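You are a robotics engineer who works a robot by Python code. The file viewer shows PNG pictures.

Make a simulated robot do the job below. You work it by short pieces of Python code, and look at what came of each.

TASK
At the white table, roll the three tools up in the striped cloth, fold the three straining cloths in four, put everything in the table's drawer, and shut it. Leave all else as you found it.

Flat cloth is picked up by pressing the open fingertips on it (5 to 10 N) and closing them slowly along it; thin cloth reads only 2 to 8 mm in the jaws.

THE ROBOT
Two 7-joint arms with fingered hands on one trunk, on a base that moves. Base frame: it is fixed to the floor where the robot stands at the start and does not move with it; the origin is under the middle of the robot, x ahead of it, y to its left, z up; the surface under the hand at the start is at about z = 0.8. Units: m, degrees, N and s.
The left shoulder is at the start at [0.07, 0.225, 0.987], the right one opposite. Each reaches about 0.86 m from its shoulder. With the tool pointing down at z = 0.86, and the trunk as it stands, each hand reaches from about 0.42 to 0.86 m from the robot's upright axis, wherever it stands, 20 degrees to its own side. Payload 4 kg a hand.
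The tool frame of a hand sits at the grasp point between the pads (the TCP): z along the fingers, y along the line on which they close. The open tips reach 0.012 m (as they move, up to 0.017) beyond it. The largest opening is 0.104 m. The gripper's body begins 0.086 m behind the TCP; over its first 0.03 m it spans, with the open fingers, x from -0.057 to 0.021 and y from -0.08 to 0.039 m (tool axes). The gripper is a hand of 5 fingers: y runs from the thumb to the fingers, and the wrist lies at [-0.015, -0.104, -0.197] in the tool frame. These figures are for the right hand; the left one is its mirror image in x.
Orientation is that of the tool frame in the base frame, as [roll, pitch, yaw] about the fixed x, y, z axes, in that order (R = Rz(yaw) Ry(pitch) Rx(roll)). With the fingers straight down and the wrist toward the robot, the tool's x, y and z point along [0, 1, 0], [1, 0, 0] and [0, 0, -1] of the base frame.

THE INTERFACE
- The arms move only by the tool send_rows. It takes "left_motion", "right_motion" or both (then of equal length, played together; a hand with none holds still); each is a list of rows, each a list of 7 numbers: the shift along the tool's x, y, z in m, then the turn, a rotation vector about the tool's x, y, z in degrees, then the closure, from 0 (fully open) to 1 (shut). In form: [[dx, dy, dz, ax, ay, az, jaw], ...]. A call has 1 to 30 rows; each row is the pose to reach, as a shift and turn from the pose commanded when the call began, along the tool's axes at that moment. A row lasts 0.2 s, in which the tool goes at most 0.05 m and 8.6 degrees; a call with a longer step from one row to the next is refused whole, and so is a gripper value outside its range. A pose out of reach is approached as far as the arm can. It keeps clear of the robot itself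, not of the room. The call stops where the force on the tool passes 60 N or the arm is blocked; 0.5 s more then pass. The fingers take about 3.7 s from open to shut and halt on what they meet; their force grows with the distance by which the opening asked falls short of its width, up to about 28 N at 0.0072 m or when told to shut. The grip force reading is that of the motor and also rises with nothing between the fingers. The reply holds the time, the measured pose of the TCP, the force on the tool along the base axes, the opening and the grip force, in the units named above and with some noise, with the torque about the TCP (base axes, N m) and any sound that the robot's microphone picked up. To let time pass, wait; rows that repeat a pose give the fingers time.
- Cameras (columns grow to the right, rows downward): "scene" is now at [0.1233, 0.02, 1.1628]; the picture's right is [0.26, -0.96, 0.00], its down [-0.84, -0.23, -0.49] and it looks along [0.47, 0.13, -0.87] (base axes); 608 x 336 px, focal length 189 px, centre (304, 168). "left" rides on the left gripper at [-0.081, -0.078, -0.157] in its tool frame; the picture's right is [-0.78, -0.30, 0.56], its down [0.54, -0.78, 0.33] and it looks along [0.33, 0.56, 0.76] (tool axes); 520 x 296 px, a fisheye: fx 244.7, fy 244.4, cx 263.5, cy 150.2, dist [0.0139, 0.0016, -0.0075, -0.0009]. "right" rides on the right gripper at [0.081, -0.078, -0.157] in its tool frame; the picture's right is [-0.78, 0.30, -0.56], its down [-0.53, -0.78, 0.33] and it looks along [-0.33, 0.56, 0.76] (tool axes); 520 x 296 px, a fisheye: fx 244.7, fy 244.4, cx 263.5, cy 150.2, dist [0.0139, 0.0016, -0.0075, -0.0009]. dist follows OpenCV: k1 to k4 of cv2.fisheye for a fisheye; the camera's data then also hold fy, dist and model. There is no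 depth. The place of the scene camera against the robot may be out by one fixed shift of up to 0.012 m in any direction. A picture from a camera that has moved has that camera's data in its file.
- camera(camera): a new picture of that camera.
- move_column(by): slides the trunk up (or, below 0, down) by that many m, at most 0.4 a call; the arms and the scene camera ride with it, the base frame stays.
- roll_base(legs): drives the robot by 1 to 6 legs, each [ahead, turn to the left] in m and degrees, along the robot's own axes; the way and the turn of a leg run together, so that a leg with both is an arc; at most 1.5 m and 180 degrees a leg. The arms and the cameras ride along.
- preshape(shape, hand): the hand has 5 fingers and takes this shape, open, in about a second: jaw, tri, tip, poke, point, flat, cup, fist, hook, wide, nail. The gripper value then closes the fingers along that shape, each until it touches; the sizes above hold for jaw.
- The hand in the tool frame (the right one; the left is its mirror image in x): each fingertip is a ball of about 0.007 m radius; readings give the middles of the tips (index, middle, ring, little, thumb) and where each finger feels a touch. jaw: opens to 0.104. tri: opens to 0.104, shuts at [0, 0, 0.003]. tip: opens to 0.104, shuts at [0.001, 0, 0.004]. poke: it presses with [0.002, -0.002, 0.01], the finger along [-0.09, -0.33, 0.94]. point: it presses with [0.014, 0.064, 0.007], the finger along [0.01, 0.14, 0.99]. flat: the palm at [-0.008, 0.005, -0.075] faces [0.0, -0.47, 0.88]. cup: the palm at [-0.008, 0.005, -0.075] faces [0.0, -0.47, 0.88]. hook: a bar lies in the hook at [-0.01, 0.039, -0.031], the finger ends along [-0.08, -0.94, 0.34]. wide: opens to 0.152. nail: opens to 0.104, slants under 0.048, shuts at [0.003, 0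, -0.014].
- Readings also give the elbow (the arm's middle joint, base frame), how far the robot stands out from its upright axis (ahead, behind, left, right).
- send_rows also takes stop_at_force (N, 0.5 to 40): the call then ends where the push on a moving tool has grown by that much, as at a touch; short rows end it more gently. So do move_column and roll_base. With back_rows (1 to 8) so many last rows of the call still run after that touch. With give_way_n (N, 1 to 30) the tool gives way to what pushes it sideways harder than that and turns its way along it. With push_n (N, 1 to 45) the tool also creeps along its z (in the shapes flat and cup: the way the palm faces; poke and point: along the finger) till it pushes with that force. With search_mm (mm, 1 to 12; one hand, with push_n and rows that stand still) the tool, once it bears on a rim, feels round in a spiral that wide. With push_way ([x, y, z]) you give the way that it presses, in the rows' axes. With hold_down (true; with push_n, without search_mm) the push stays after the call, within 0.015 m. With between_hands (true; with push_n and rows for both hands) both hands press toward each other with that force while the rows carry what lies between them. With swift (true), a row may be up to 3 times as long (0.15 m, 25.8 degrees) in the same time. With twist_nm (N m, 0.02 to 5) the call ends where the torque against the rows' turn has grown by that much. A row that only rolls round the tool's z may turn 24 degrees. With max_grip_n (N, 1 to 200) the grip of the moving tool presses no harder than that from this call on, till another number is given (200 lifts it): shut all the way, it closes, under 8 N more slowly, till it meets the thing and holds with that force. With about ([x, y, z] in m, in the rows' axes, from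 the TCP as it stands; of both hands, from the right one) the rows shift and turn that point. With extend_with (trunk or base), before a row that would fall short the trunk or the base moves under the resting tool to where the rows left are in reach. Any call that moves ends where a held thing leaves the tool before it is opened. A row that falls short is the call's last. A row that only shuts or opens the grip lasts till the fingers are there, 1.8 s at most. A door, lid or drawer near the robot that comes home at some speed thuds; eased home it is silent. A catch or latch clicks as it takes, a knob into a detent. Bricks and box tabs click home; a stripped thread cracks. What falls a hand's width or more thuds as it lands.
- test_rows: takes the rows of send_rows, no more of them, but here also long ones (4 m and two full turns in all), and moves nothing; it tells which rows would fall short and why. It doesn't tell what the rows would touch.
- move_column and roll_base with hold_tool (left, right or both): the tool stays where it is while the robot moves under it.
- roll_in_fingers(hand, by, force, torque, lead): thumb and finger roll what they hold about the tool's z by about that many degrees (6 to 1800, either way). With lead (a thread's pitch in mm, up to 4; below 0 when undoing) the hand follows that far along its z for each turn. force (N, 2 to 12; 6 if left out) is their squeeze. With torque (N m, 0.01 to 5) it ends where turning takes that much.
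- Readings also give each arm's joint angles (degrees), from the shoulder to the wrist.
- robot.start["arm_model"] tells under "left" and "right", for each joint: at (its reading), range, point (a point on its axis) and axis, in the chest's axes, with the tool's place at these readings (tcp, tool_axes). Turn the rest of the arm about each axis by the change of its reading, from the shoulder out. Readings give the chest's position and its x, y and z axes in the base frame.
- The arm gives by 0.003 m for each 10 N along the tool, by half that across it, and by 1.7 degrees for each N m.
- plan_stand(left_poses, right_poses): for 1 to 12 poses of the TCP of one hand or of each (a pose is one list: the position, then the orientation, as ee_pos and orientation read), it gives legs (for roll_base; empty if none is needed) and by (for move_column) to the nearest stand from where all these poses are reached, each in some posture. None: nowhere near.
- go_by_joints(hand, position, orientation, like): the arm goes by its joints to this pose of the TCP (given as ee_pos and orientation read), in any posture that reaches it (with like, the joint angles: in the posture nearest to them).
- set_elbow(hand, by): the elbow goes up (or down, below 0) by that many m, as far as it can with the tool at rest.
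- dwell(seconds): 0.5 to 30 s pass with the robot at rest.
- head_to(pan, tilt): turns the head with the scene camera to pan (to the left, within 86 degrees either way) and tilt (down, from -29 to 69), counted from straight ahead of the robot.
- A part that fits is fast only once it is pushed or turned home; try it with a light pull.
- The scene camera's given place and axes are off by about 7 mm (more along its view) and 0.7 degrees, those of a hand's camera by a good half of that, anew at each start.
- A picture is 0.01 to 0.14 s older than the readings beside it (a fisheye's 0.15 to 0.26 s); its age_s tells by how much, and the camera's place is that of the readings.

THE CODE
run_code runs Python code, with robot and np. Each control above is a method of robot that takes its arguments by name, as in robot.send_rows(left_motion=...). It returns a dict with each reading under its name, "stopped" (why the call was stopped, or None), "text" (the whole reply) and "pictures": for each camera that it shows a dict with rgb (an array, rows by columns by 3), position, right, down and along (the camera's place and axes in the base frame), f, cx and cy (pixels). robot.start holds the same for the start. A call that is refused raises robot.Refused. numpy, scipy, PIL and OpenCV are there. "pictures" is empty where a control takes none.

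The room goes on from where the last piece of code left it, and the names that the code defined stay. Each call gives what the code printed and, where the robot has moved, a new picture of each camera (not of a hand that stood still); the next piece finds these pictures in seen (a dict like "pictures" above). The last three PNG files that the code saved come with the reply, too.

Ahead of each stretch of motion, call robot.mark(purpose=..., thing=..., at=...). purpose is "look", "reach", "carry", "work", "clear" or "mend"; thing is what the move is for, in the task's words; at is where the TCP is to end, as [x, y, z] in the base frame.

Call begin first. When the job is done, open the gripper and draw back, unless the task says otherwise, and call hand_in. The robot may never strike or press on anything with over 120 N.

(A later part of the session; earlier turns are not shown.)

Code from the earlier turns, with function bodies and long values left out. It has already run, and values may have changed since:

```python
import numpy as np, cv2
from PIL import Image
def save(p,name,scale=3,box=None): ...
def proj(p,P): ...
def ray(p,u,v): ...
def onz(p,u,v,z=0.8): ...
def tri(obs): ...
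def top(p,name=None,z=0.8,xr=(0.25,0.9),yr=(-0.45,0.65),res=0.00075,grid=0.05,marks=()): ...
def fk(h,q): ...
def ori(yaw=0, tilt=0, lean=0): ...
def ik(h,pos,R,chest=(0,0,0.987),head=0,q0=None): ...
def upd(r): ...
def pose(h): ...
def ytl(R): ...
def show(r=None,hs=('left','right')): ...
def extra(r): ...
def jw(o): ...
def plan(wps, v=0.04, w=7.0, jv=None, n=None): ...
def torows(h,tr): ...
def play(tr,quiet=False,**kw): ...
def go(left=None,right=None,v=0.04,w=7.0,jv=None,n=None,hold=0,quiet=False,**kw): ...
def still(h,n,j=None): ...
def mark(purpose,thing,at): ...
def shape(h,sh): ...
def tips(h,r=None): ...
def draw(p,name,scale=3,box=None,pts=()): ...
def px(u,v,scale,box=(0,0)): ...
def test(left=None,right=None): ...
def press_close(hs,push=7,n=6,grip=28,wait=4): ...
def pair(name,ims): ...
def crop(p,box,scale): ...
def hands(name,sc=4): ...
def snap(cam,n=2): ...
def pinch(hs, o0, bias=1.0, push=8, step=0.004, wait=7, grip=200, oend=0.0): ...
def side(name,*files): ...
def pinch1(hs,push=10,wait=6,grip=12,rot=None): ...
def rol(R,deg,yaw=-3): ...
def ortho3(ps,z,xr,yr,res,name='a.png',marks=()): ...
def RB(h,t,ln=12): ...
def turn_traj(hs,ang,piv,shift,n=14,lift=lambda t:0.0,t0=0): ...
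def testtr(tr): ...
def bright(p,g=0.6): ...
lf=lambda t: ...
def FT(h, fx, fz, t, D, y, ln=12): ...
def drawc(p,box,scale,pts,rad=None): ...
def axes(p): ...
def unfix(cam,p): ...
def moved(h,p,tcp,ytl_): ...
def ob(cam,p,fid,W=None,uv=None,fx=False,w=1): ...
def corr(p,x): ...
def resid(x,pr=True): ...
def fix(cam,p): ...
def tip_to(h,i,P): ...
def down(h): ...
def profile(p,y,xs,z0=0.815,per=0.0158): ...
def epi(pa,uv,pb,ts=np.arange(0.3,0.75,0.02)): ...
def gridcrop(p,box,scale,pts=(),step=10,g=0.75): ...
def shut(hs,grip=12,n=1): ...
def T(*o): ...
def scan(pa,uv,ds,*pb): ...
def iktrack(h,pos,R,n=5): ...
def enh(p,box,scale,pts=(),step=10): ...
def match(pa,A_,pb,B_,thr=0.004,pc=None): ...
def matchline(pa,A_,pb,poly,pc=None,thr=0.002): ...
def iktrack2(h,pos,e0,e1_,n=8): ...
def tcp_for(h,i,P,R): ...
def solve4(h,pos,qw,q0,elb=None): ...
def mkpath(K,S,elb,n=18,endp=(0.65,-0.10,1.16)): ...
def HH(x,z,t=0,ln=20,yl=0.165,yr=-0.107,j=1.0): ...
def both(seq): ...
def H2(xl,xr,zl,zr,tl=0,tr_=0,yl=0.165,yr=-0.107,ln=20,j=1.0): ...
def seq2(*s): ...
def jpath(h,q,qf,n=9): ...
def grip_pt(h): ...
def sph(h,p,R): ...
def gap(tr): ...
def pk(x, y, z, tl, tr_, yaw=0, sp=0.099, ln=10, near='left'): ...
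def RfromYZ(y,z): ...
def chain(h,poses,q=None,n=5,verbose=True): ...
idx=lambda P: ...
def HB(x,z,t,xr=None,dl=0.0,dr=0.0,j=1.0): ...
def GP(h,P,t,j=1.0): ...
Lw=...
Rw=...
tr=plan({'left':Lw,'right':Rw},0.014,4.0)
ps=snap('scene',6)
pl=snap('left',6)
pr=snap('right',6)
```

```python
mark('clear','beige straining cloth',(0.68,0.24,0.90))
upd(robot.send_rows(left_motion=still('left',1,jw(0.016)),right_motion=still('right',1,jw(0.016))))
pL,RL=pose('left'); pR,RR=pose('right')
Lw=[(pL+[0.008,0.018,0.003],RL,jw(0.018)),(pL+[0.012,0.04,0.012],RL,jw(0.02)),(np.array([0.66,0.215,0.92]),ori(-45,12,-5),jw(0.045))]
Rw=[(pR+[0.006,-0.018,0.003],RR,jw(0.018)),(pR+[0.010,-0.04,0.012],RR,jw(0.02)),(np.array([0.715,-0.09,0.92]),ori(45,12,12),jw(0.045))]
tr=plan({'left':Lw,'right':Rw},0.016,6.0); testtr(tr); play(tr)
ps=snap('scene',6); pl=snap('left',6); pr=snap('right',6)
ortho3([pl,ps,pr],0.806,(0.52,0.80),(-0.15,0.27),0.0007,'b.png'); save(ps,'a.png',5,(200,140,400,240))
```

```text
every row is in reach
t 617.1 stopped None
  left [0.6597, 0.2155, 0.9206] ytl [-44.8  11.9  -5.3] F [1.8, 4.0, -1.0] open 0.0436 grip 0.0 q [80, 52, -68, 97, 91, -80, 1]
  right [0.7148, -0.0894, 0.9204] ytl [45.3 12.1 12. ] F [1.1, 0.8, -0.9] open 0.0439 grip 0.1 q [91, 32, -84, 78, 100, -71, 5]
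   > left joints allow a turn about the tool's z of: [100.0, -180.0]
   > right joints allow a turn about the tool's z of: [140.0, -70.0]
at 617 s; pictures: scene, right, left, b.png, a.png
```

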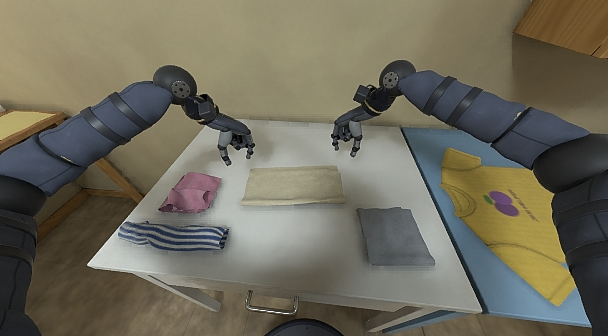

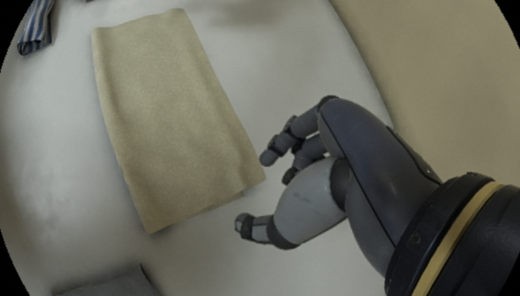

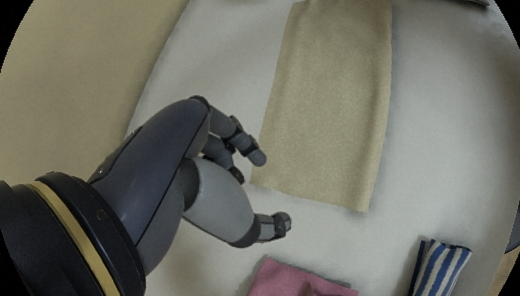

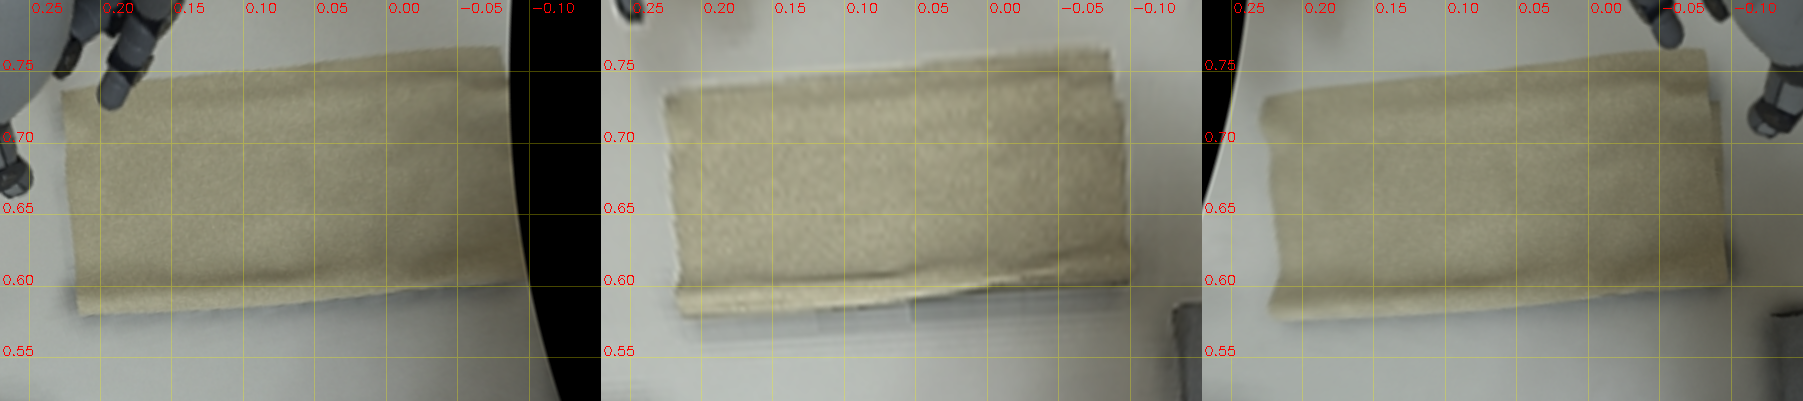

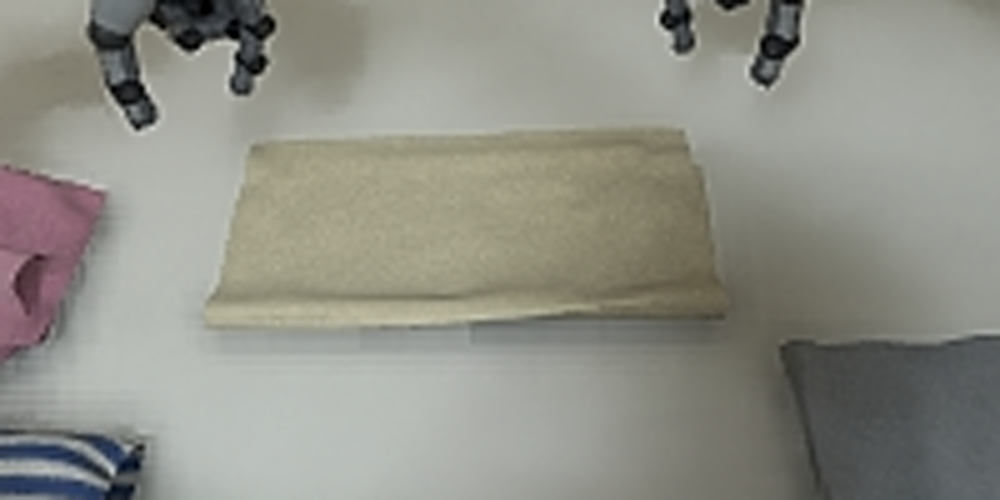

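```python
pr=snap('right',12); pl=snap('left',10); ps=snap('scene',10)
Image.fromarray(enh(pr,(120,140,290,250),9)).save('a.png')
Image.fromarray(enh(pl,(235,140,390,225),9)).save('b.png')
ortho3([ps,pr],0.804,(0.56,0.80),(-0.13,0.03),0.0003,'c.png')
print(pr['position'],pl['position'])
```

```text
[ 0.652 -0.09   1.106] [0.582 0.205 1.1  ]
at 617 s; pictures: a.png, b.png, c.png
```

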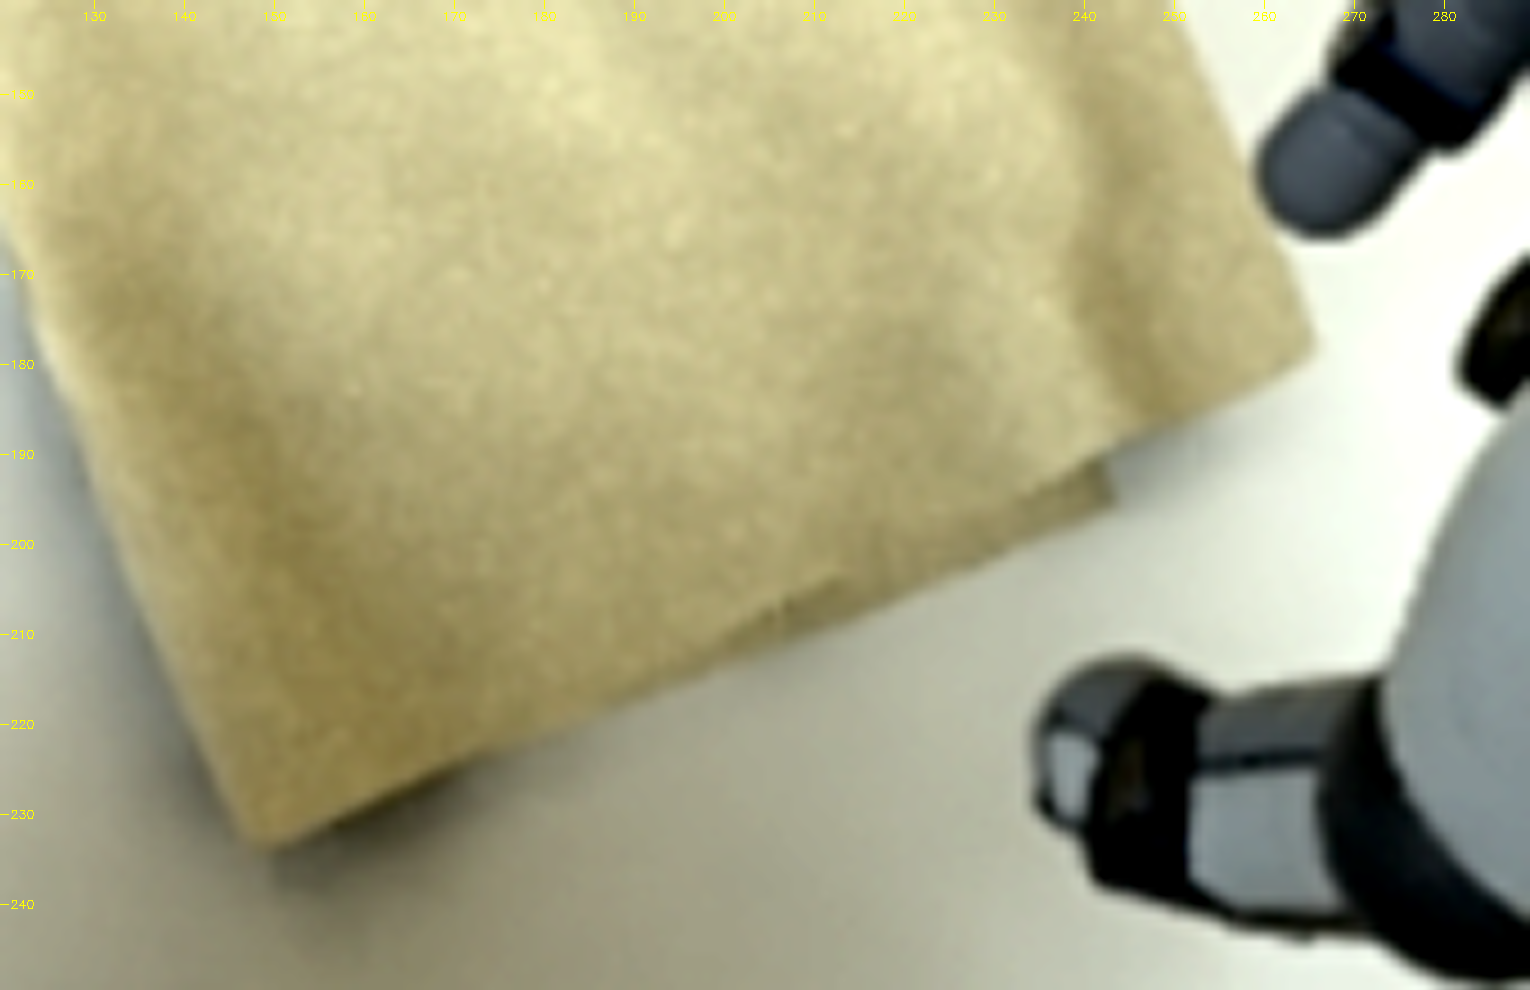

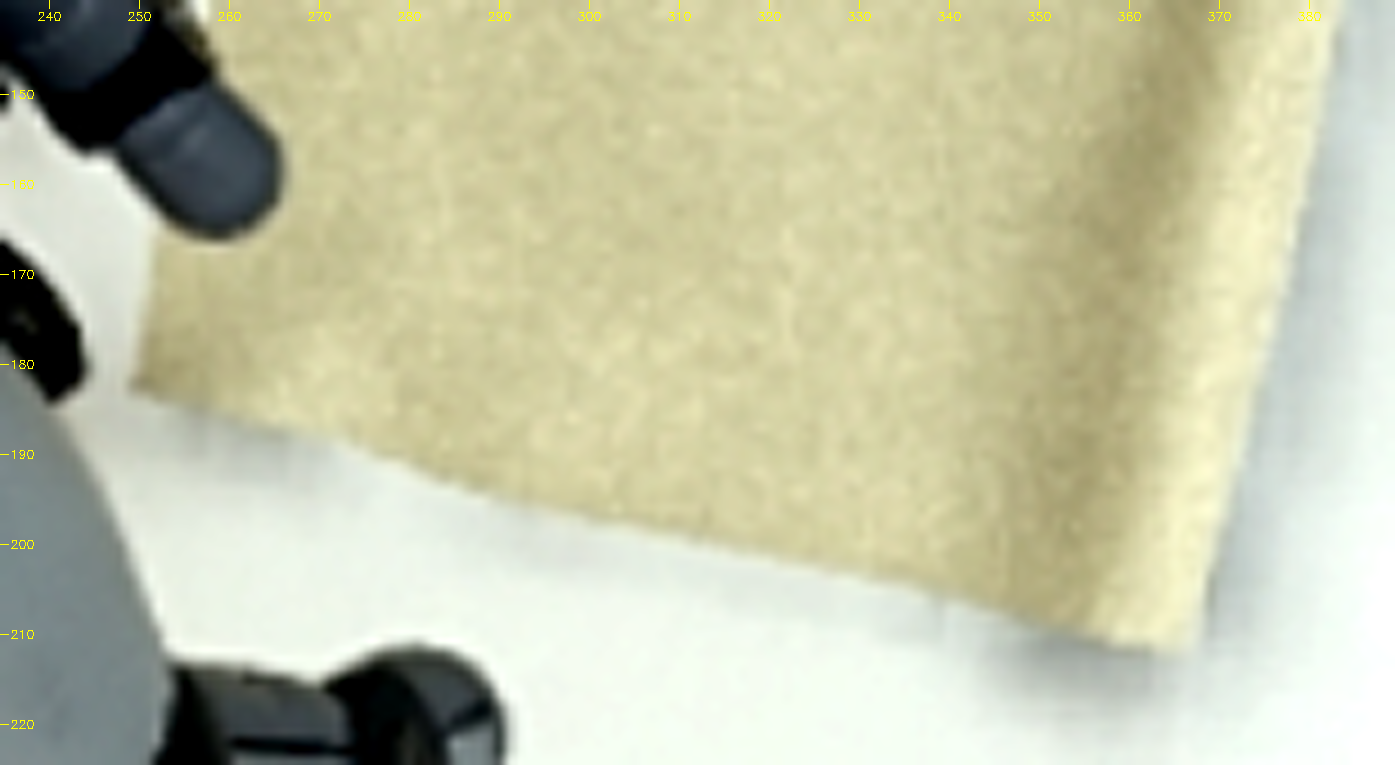

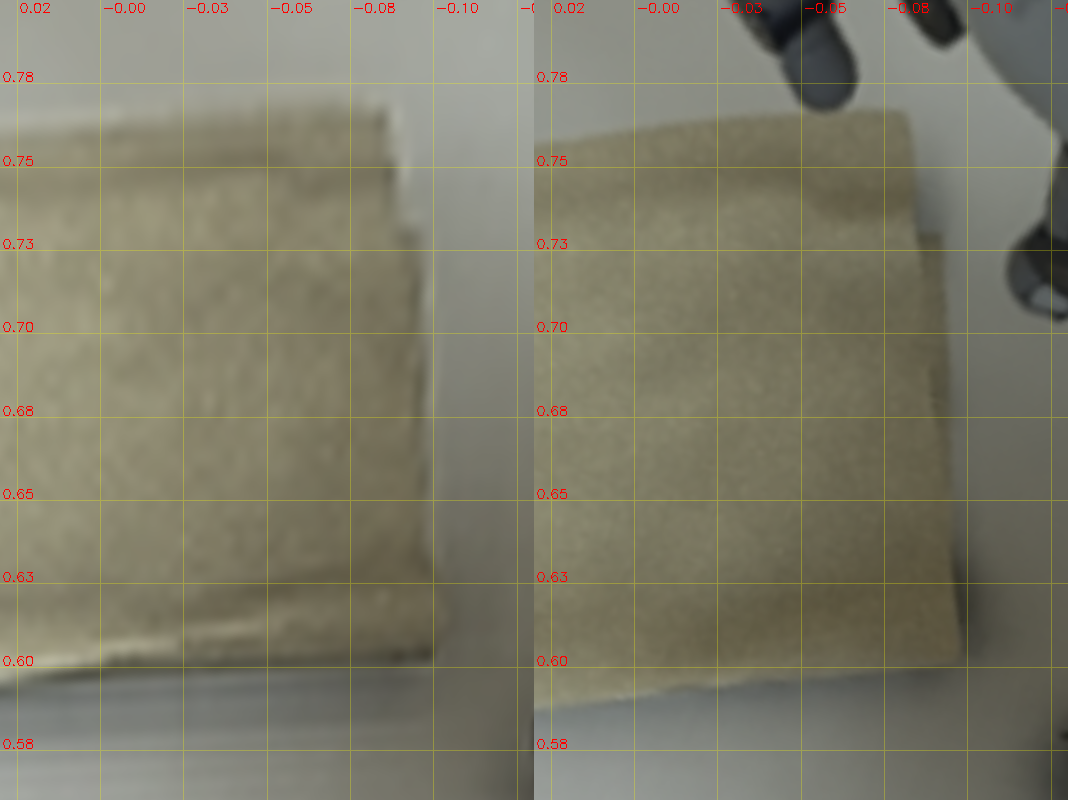

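```python
RLm=ori(-90+4.4,0,0); RRm=ori(90+4.4,0,0)
aL,aR=0.582,0.597
Lw=[(np.array([aL+0.04,0.165,0.865]),RLm,jw(0.06)),(np.array([aL+0.035,0.155,0.8195]),RLm,jw(0.06))]
Rw=[(np.array([aR+0.045,-0.04,0.865]),RRm,jw(0.06)),(np.array([aR+0.035,-0.03,0.8195]),RRm,jw(0.06))]
tr=plan({'left':Lw,'right':Rw},0.02,6.0); testtr(tr); print(gap(tr))
chain('left',[w[:2] for w in Lw]); chain('right',[w[:2] for w in Rw])
test(left=[Lw[-1][:2],(Lw[-1][0]-[0.04,0,0],RLm)],right=[Rw[-1][:2],(Rw[-1][0]-[0.05,0,0],RRm)])
```

```text
every row is in reach
[0.202 0.188 0.17  0.154 0.138 0.125 0.112 0.101 0.092 0.083 0.075 0.067 0.061 0.06 ]
[0.622 0.165 0.865] [-86.   0.   0.] [ 68.  51. -65. 100. 103. -72. -43.] 0.0 0.0 elbow [0.4  0.47 1.01] wrist [0.63 0.27 1.06]
[0.617 0.155 0.82 ] [-86.   0.   0.] [ 64.  51. -67. 100.  99. -67. -44.] 0.0 0.0 elbow [0.39 0.47 1.  ] wrist [0.62 0.26 1.02]
[ 0.642 -0.04   0.865] [94.  0.  0.] [ 79.  33. -79.  90. 105. -67. -43.] 0.0 0.0 elbow [ 0.47 -0.39  1.04] wrist [ 0.66 -0.14  1.06]
[ 0.632 -0.03   0.82 ] [94.  0.  0.] [ 75.  32. -81.  91. 102. -62. -43.] 0.0 0.0 elbow [ 0.47 -0.38  1.02] wrist [ 0.65 -0.13  1.02]
  every row is in reach
at 617 s; pictures: scene
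```

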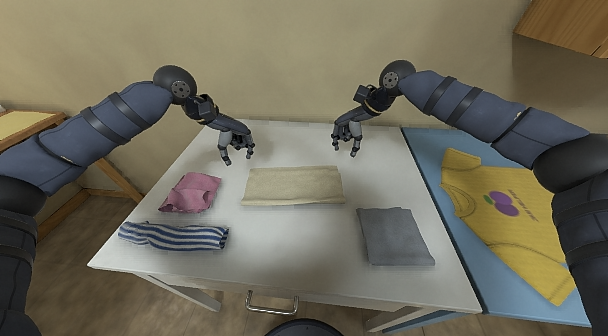

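```python
mark('mend','beige straining cloth',(aR-0.003,-0.03,0.8195))
play(tr,quiet=True)
print(tips('left')[[0,4]].round(4),tips('right')[[0,4]].round(4))
go(left=[(np.array([aL+0.013,0.154,0.8195]),RLm,None)],right=[(np.array([aR+0.003,-0.032,0.8195]),ori(92,0,0),None)],v=0.005,quiet=False)
ps=snap('scene',6); pl=snap('left',6); pr=snap('right',6)
ortho3([pl,ps,pr],0.806,(0.52,0.80),(-0.15,0.27),0.0007,'b.png'); save(ps,'a.png',5,(200,140,400,240))
```

```text
[[0.62  0.118 0.815]
 [0.614 0.193 0.816]] [[ 0.628  0.007  0.816]
 [ 0.634 -0.068  0.817]]
t 622.3 stopped None
  left [0.5944, 0.1535, 0.8197] ytl [-85.7  -0.1  -0.1] F [3.3, 2.0, 1.8] open 0.0611 grip 0.1 q [62, 53, -67, 106, 98, -66, -41]
  right [0.6002, -0.0322, 0.8199] ytl [91.8 -0.2 -0.1] F [1.6, 0.3, 0.6] open 0.0607 grip 0.1 q [75, 36, -82, 100, 98, -59, -34]
   > left joints allow a turn about the tool's z of: [150.0, -180.0]
   > right joints allow a turn about the tool's z of: [180.0, -150.0]
at 622 s; pictures: scene, right, left, b.png, a.png
```

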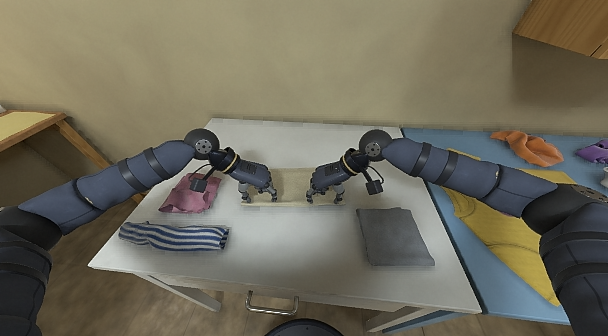

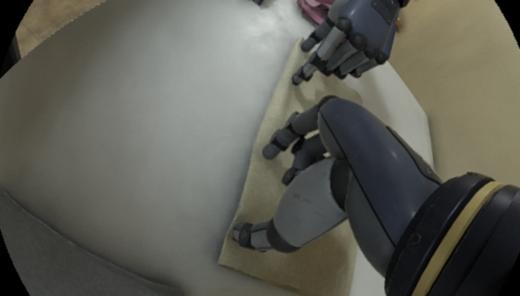

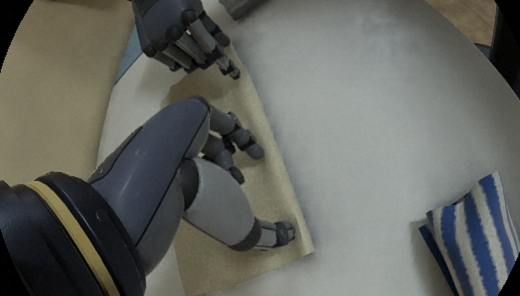

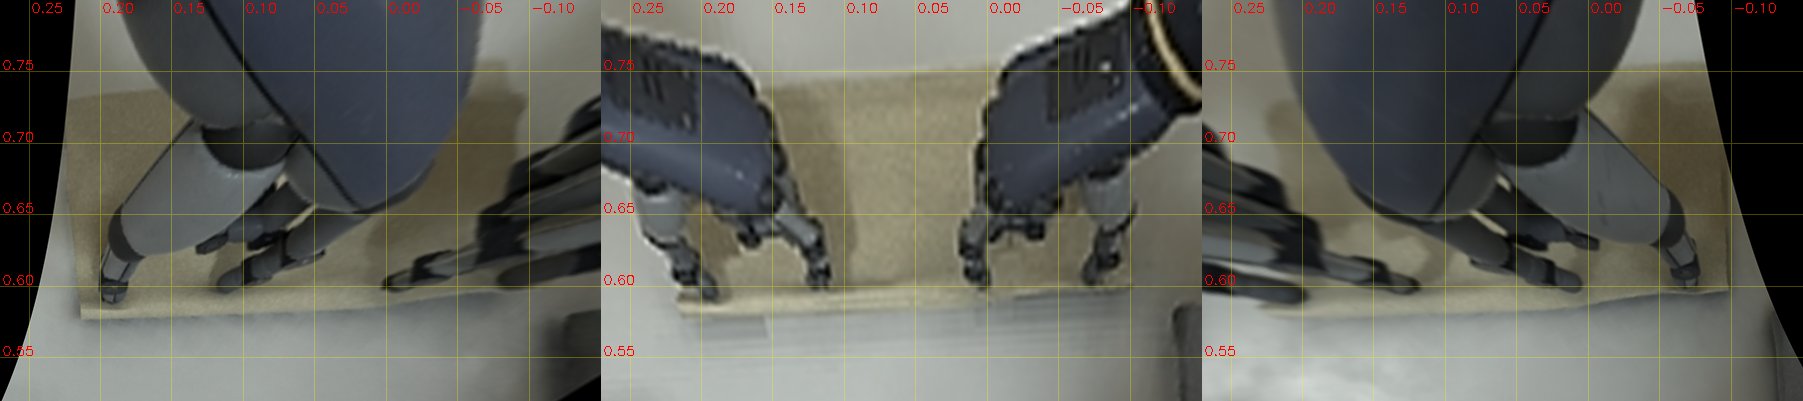

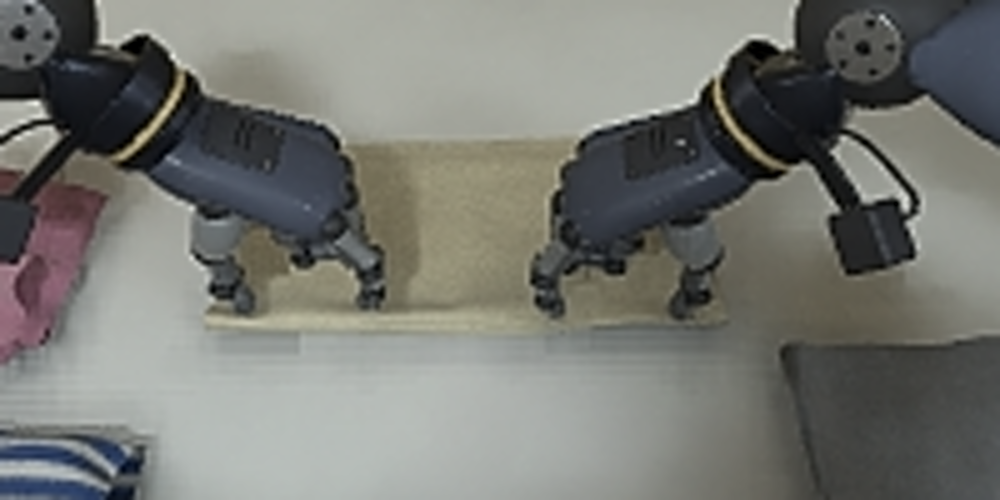

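```python
mark('mend','beige straining cloth',(0.603,-0.032,0.8178))
RRm=ori(92,0,0)
go(left=[(np.array([0.603,0.154,0.830]),RLm,None),(np.array([0.612,0.154,0.828]),RLm,None),(np.array([0.613,0.154,0.8178]),RLm,None)],
   right=[(np.array([0.610,-0.032,0.832]),RRm,None),(np.array([0.630,-0.032,0.830]),RRm,None),(np.array([0.632,-0.032,0.8178]),RRm,None)],v=0.008,quiet=True)
go(left=[(np.array([0.601,0.154,0.8178]),RLm,None)],right=[(np.array([0.610,-0.032,0.8178]),RRm,None)],v=0.005,hold=2)
ps=snap('scene',6); pl=snap('left',6); pr=snap('right',6)
ortho3([pl,ps,pr],0.805,(0.52,0.80),(-0.15,0.27),0.0007,'b.png'); save(ps,'a.png',5,(200,140,400,240))
```

```text
t 626.2 stopped None
  left [0.6008, 0.154, 0.8178] ytl [-85.8  -0.1  -0.1] F [3.9, 1.8, 1.2] open 0.0611 grip 0.1 q [62, 52, -66, 104, 98, -66, -42]
  right [0.61, -0.0319, 0.8173] ytl [91.8 -0.2  0.5] F [1.4, 0.4, 0.6] open 0.0607 grip 0.0 q [75, 35, -82, 97, 99, -60, -36]
   > left joints allow a turn about the tool's z of: [150.0, -180.0]
   > right joints allow a turn about the tool's z of: [180.0, -150.0]
at 626 s; pictures: scene, right, left, b.png, a.png
```

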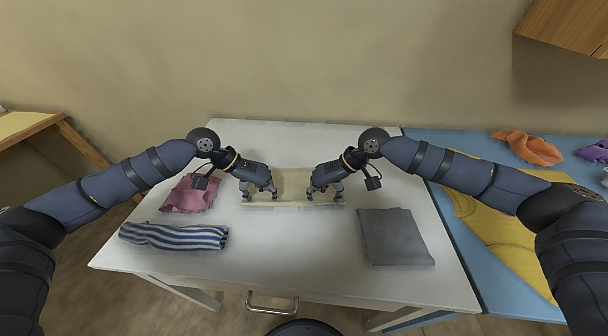

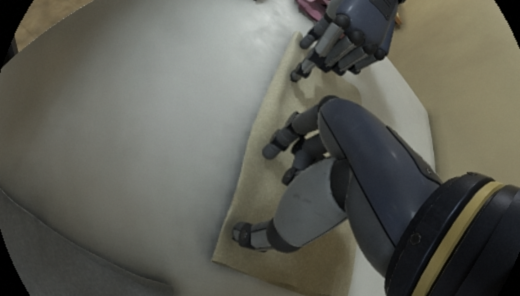

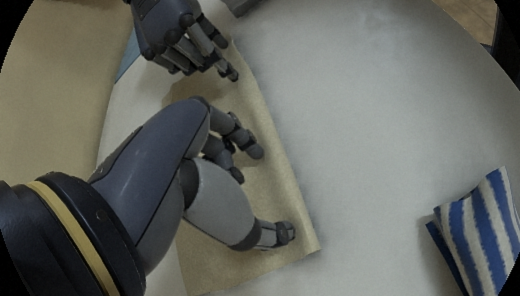

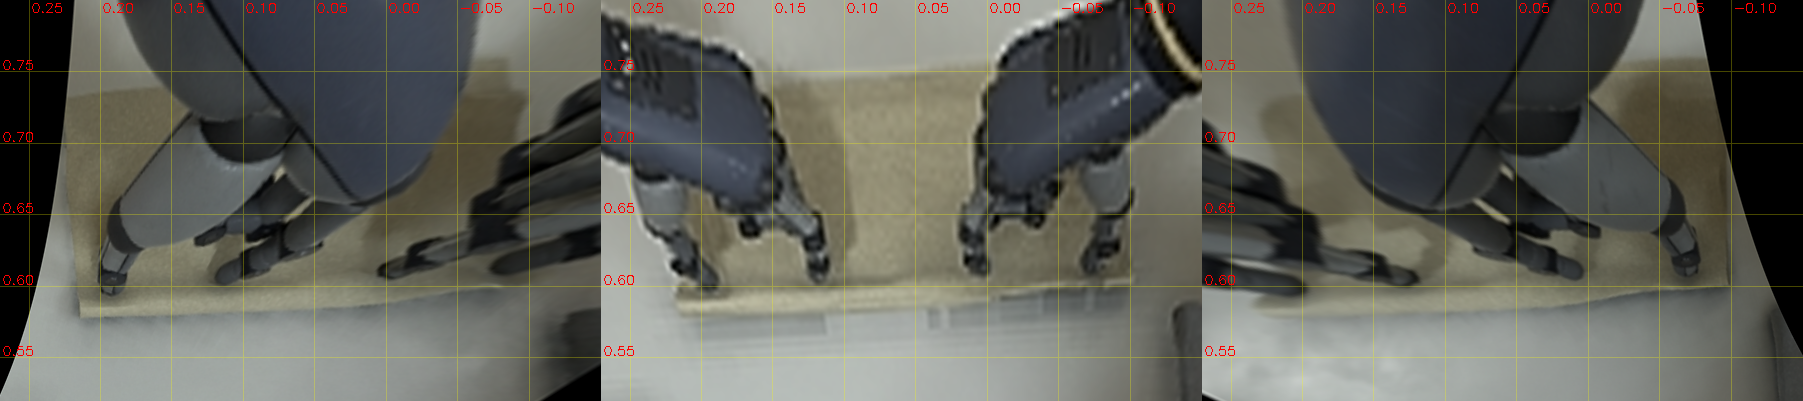

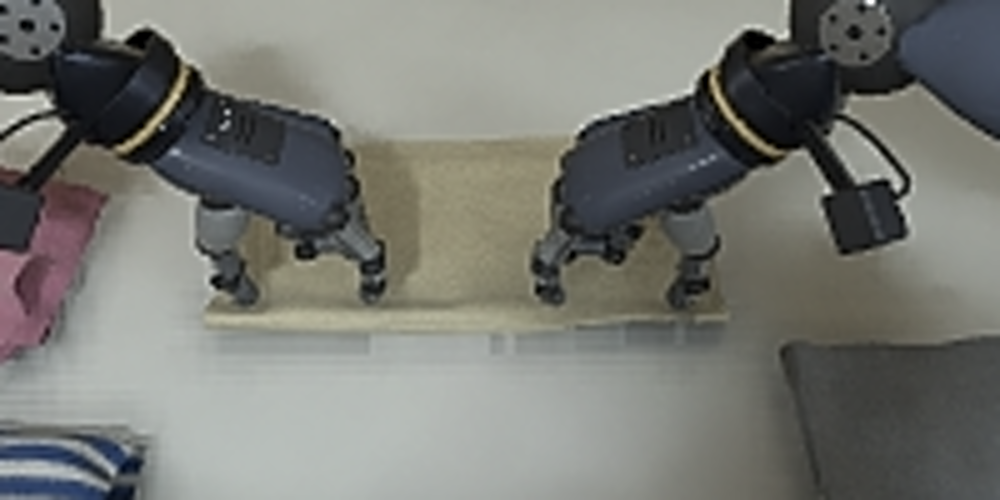

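```python
mark('mend','beige straining cloth',(0.613,-0.032,0.8148))
go(left=[(np.array([0.612,0.154,0.822]),RLm,None),(np.array([0.617,0.154,0.8148]),RLm,None)],
   right=[(np.array([0.630,-0.032,0.822]),RRm,None),(np.array([0.637,-0.032,0.8148]),RRm,None)],v=0.008,quiet=False,hold=2)
go(left=[(np.array([0.607,0.154,0.8148]),RLm,None)],right=[(np.array([0.615,-0.032,0.8148]),ori(90,0,0),None)],v=0.005,hold=2)
ps=snap('scene',6); pl=snap('left',6); pr=snap('right',6)
ortho3([pl,ps,pr],0.805,(0.52,0.80),(-0.15,0.27),0.0007,'b.png'); save(ps,'a.png',5,(200,140,400,240))
```

```text
t 627.7 stopped None
  left [0.6171, 0.1543, 0.8147] ytl [-85.3  -0.1  -0.2] F [2.1, 0.5, 3.4] open 0.0611 grip 0.0 q [63, 50, -66, 100, 98, -67, -44]
  right [0.6367, -0.032, 0.8151] ytl [91.8 -0.2  0. ] F [-0.9, -0.2, 0.3] open 0.0607 grip 0.1 q [75, 33, -81, 91, 100, -61, -41]
   > left joints allow a turn about the tool's z of: [150.0, -180.0]
   > right joints allow a turn about the tool's z of: [190.0, -140.0]
t 629.4 stopped None
  left [0.6072, 0.1537, 0.8147] ytl [-85.6  -0.1   0.2] F [1.9, 1.9, 0.5] open 0.0611 grip 0.0 q [62, 51, -66, 103, 98, -66, -43]
  right [0.615, -0.0317, 0.8147] ytl [90.6  0.1  0. ] F [1.0, 0.5, -0.4] open 0.0607 grip 0.1 q [75, 35, -83, 97, 98, -58, -35]
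   > left joints allow a turn about the tool's z of: [150.0, -180.0]
   > right joints allow a turn about the tool's z of: [180.0, -150.0]
at 629 s; pictures: scene, right, left, b.png, a.png
```

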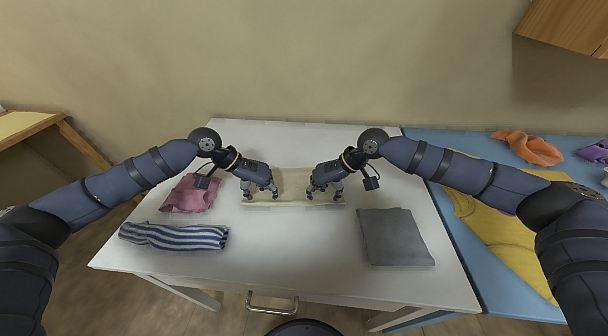

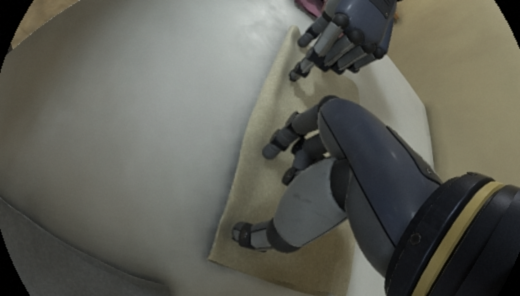

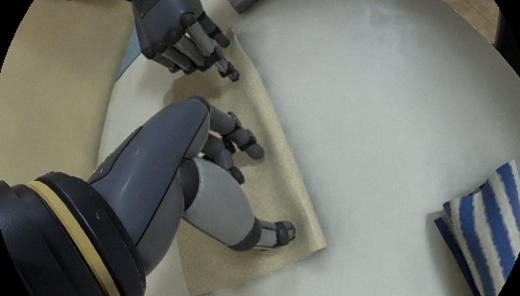

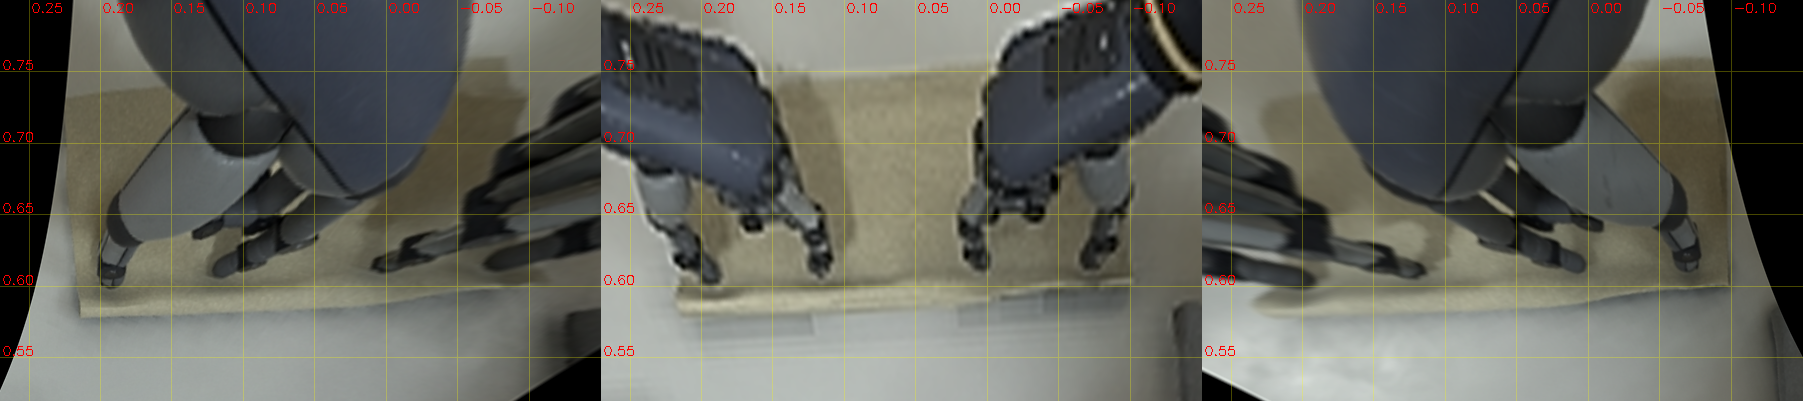

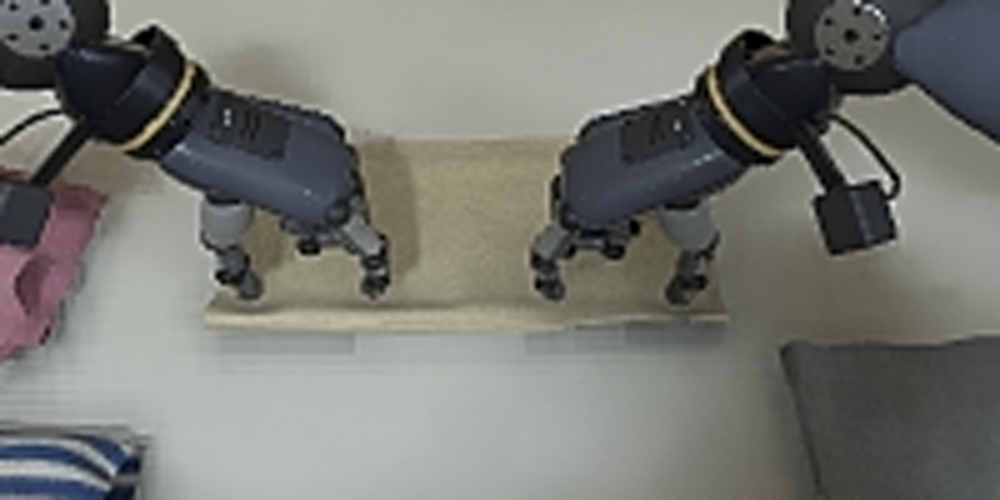

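```python
mark('mend','beige straining cloth',(0.592,-0.032,0.814))
go(left=[(np.array([0.590,0.154,0.8143]),RLm,None)],right=[(np.array([0.592,-0.032,0.8138]),ori(91,0,0),None)],v=0.005,hold=2)
ps=snap('scene',6); pl=snap('left',6); pr=snap('right',6)
ortho3([pl,ps,pr],0.805,(0.52,0.80),(-0.15,0.27),0.0007,'b.png'); save(ps,'a.png',5,(200,140,400,240))
```

```text
t 631.1 stopped None
  left [0.5902, 0.1543, 0.8146] ytl [-85.5  -0.1   0.2] F [4.2, 0.2, 0.8] open 0.0611 grip 0.0 q [62, 54, -67, 107, 98, -65, -41]
  right [0.5921, -0.0326, 0.8141] ytl [90.6  0.1  0. ] F [2.4, 0.4, -0.8] open 0.0607 grip 0.0 q [75, 37, -83, 102, 96, -57, -31]
   > left joints allow a turn about the tool's z of: [150.0, -180.0]
   > right joints allow a turn about the tool's z of: [180.0, -150.0]
at 631 s; pictures: scene, right, left, b.png, a.png
```

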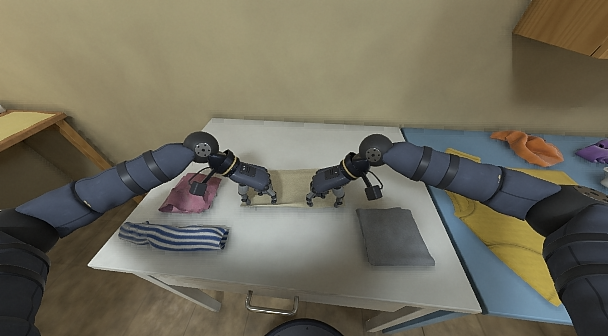

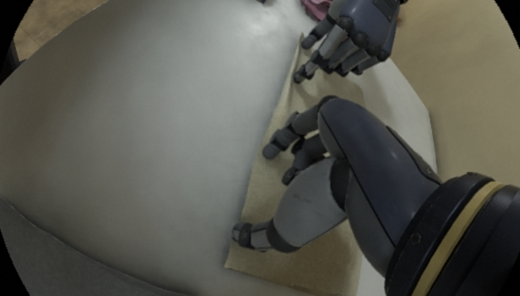

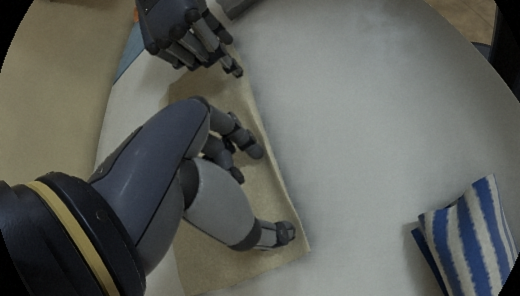

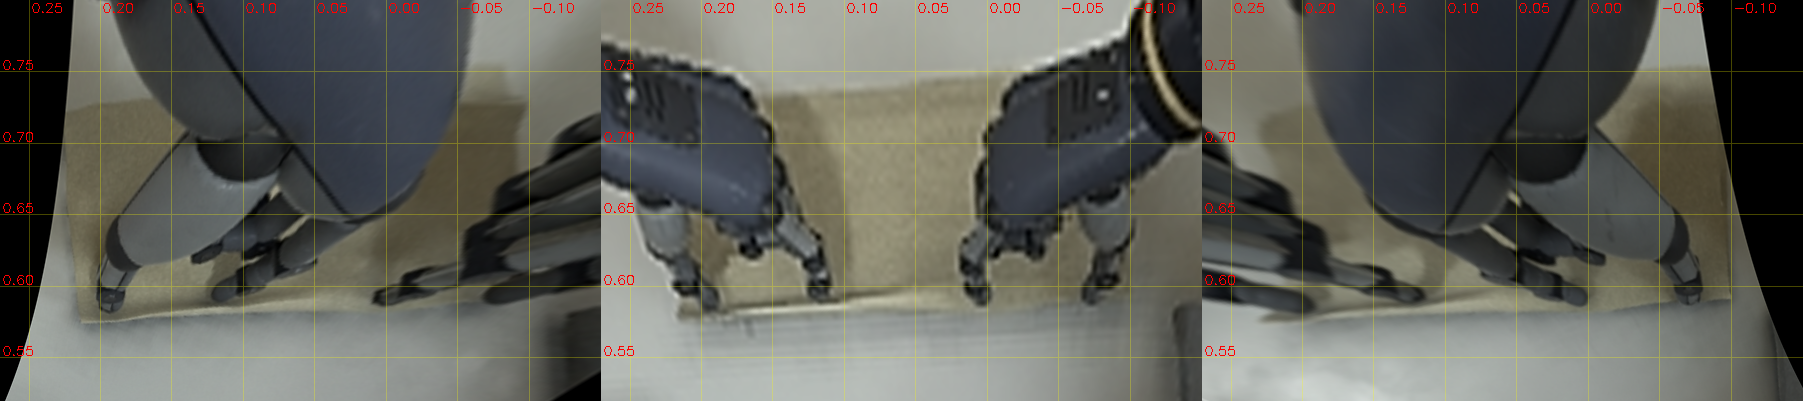

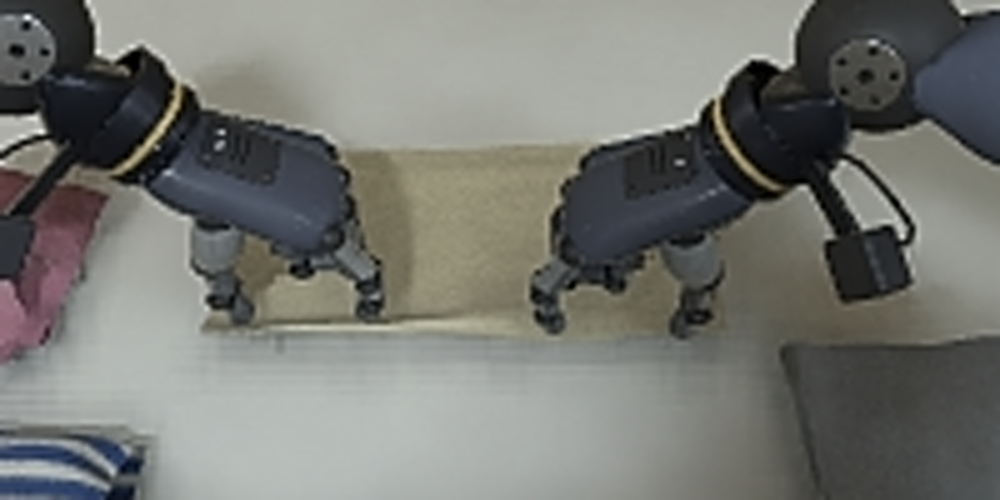

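```python
RLf=ori(-87,0.2,10); RRf=ori(93,0.2,10)
nL=np.array([0.609,0.058,0.8185]); nR=np.array([0.707,0.064,0.8185])
Lw=[(np.array([0.592,0.150,0.845]),ori(-86,0,3),jw(0.058)),(np.array([0.600,0.11,0.855]),RLf,jw(0.055)),(nL+[0,0,0.028],RLf,jw(0.055)),(nL,RLf,jw(0.055))]
Rw=[(np.array([0.612,-0.030,0.845]),ori(92,0,3),jw(0.058)),(np.array([0.70,-0.005,0.855]),RRf,jw(0.055)),(nR+[0,0,0.028],RRf,jw(0.055)),(nR,RRf,jw(0.055))]
tr=plan({'left':Lw,'right':Rw},0.018,6.0); testtr(tr); print(gap(tr))
```

```text
every row is in reach
[0.06  0.059 0.056 0.055 0.058 0.053 0.052 0.052 0.046 0.044 0.045 0.043 0.042 0.042 0.042]
at 631 s; pictures: scene
```

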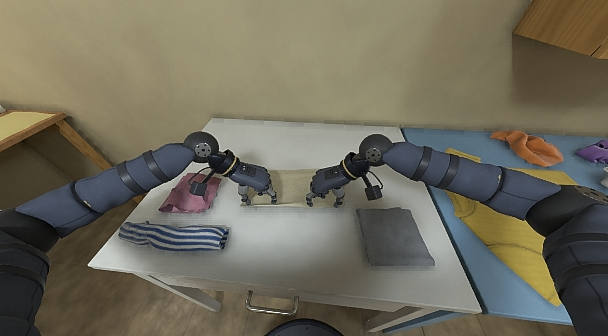

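```python
mark('reach','beige straining cloth',nL)
play(tr)
ps=snap('scene',6); pl=snap('left',6); pr=snap('right',6)
ortho3([pl,ps,pr],0.805,(0.52,0.80),(-0.15,0.27),0.0007,'b.png',marks=[*tips('left')[[0,4]],*tips('right')[[0,4]]])
```

```text
t 634.5 stopped None
  left [0.608, 0.0575, 0.8178] ytl [-87.3   0.4   9.5] F [1.2, 1.5, 1.2] open 0.0558 grip 0.2 q [65, 41, -71, 109, 80, -61, -29]
  right [0.707, 0.0645, 0.8191] ytl [92.9  0.3  9.7] F [0.0, -0.4, 1.0] open 0.0554 grip 0.0 q [78, 4, -79, 46, 109, -74, -54]
   > left joints allow a turn about the tool's z of: [170.0, -110.0]
   > right joints allow a turn about the tool's z of: [110.0, -10.0]
at 635 s; pictures: scene, right, left, b.png
```

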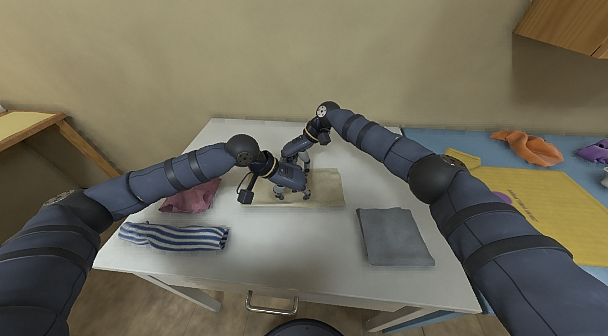

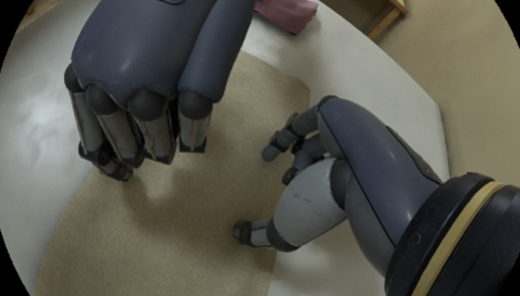

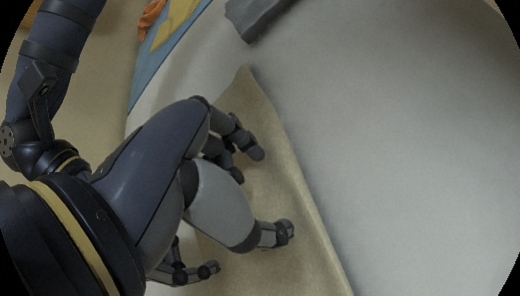

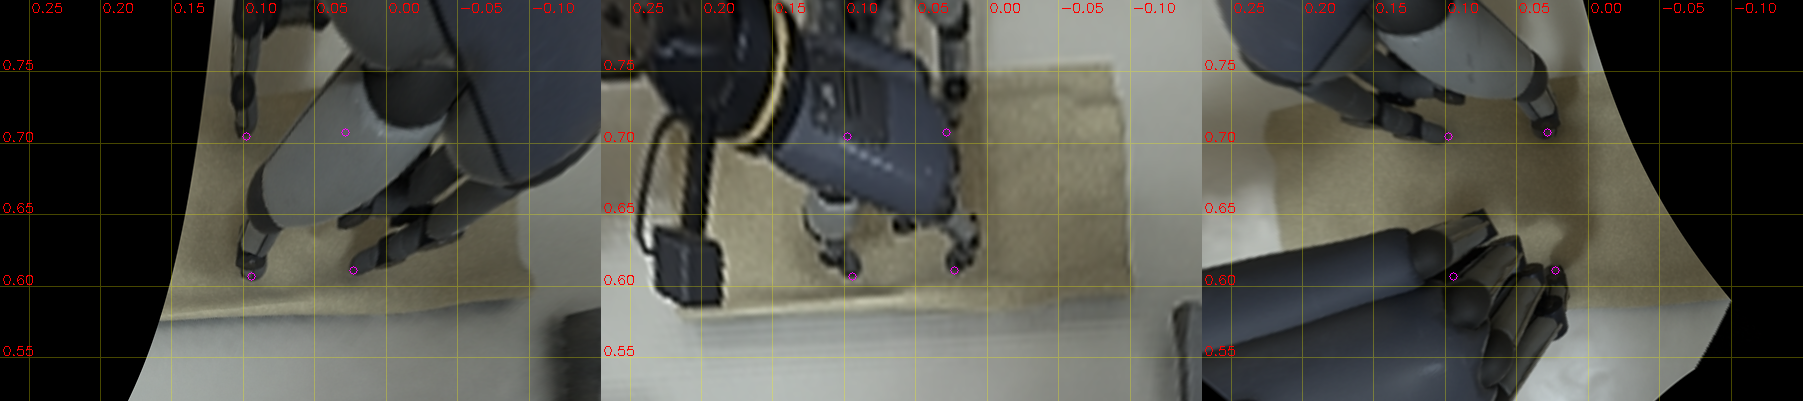

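```python
mark('work','beige straining cloth',nL-[0,0,0.006])
r=upd(robot.send_rows(left_motion=still('left',7),right_motion=still('right',7),push_n=12)); show(r)
pinch1(['left','right'],wait=0,grip=14,push=12)
ps=snap('scene',4); pl=snap('left',4); pr=snap('right',4)
pair('a.png',[cv2.resize(bright(pl,0.8)['rgb'][40:296,150:420],None,fx=3,fy=3,interpolation=cv2.INTER_CUBIC),cv2.resize(bright(pr,0.8)['rgb'][40:296,60:330],None,fx=3,fy=3,interpolation=cv2.INTER_CUBIC)])
save(ps,'b.png',5,(200,140,400,240))
```

```text
t 636.4 stopped None
  left [0.6089, 0.0564, 0.8122] ytl [-87.3   0.2   9.9] F [-1.4, 2.9, 12.8] open 0.0554 grip 0.0 q [64, 40, -71, 108, 80, -60, -29]
  right [0.7049, 0.065, 0.8124] ytl [92.8 -0.1  9.3] F [3.0, -1.4, 11.6] open 0.0548 grip 0.1 q [77, 4, -78, 47, 109, -73, -54]
t 640.4 stopped None
  left [0.6097, 0.0547, 0.8128] ytl [-87.3  -0.1  10.1] F [3.4, -2.7, 12.2] open 0.0 grip 14.3 q [64, 40, -71, 108, 80, -60, -30]
  right [0.7038, 0.0639, 0.8125] ytl [92.8  0.2  9.5] F [0.3, -1.9, 11.9] open 0.0003 grip 14.2 q [77, 4, -78, 47, 108, -73, -54]
   > left_touch: [[-0.004, 0.0113, 0.0119], -, -, -, [-0.0038, -0.0112, 0.013]]
   > left joints allow a turn about the tool's z of: [160.0, -110.0]
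   > right joints allow a turn about the tool's z of: [110.0, -20.0]
left [-0.0018, 0.0069, 0.0057] [-0.0001, -0.0074, 0.0042] [3.27, -2.76, 11.91]
right [0.0009, 0.0082, 0.0038] [0.0025, -0.0075, 0.0036] [0.7, -1.89, 12.14]
at 641 s; pictures: scene, right, left, a.png, b.png
```

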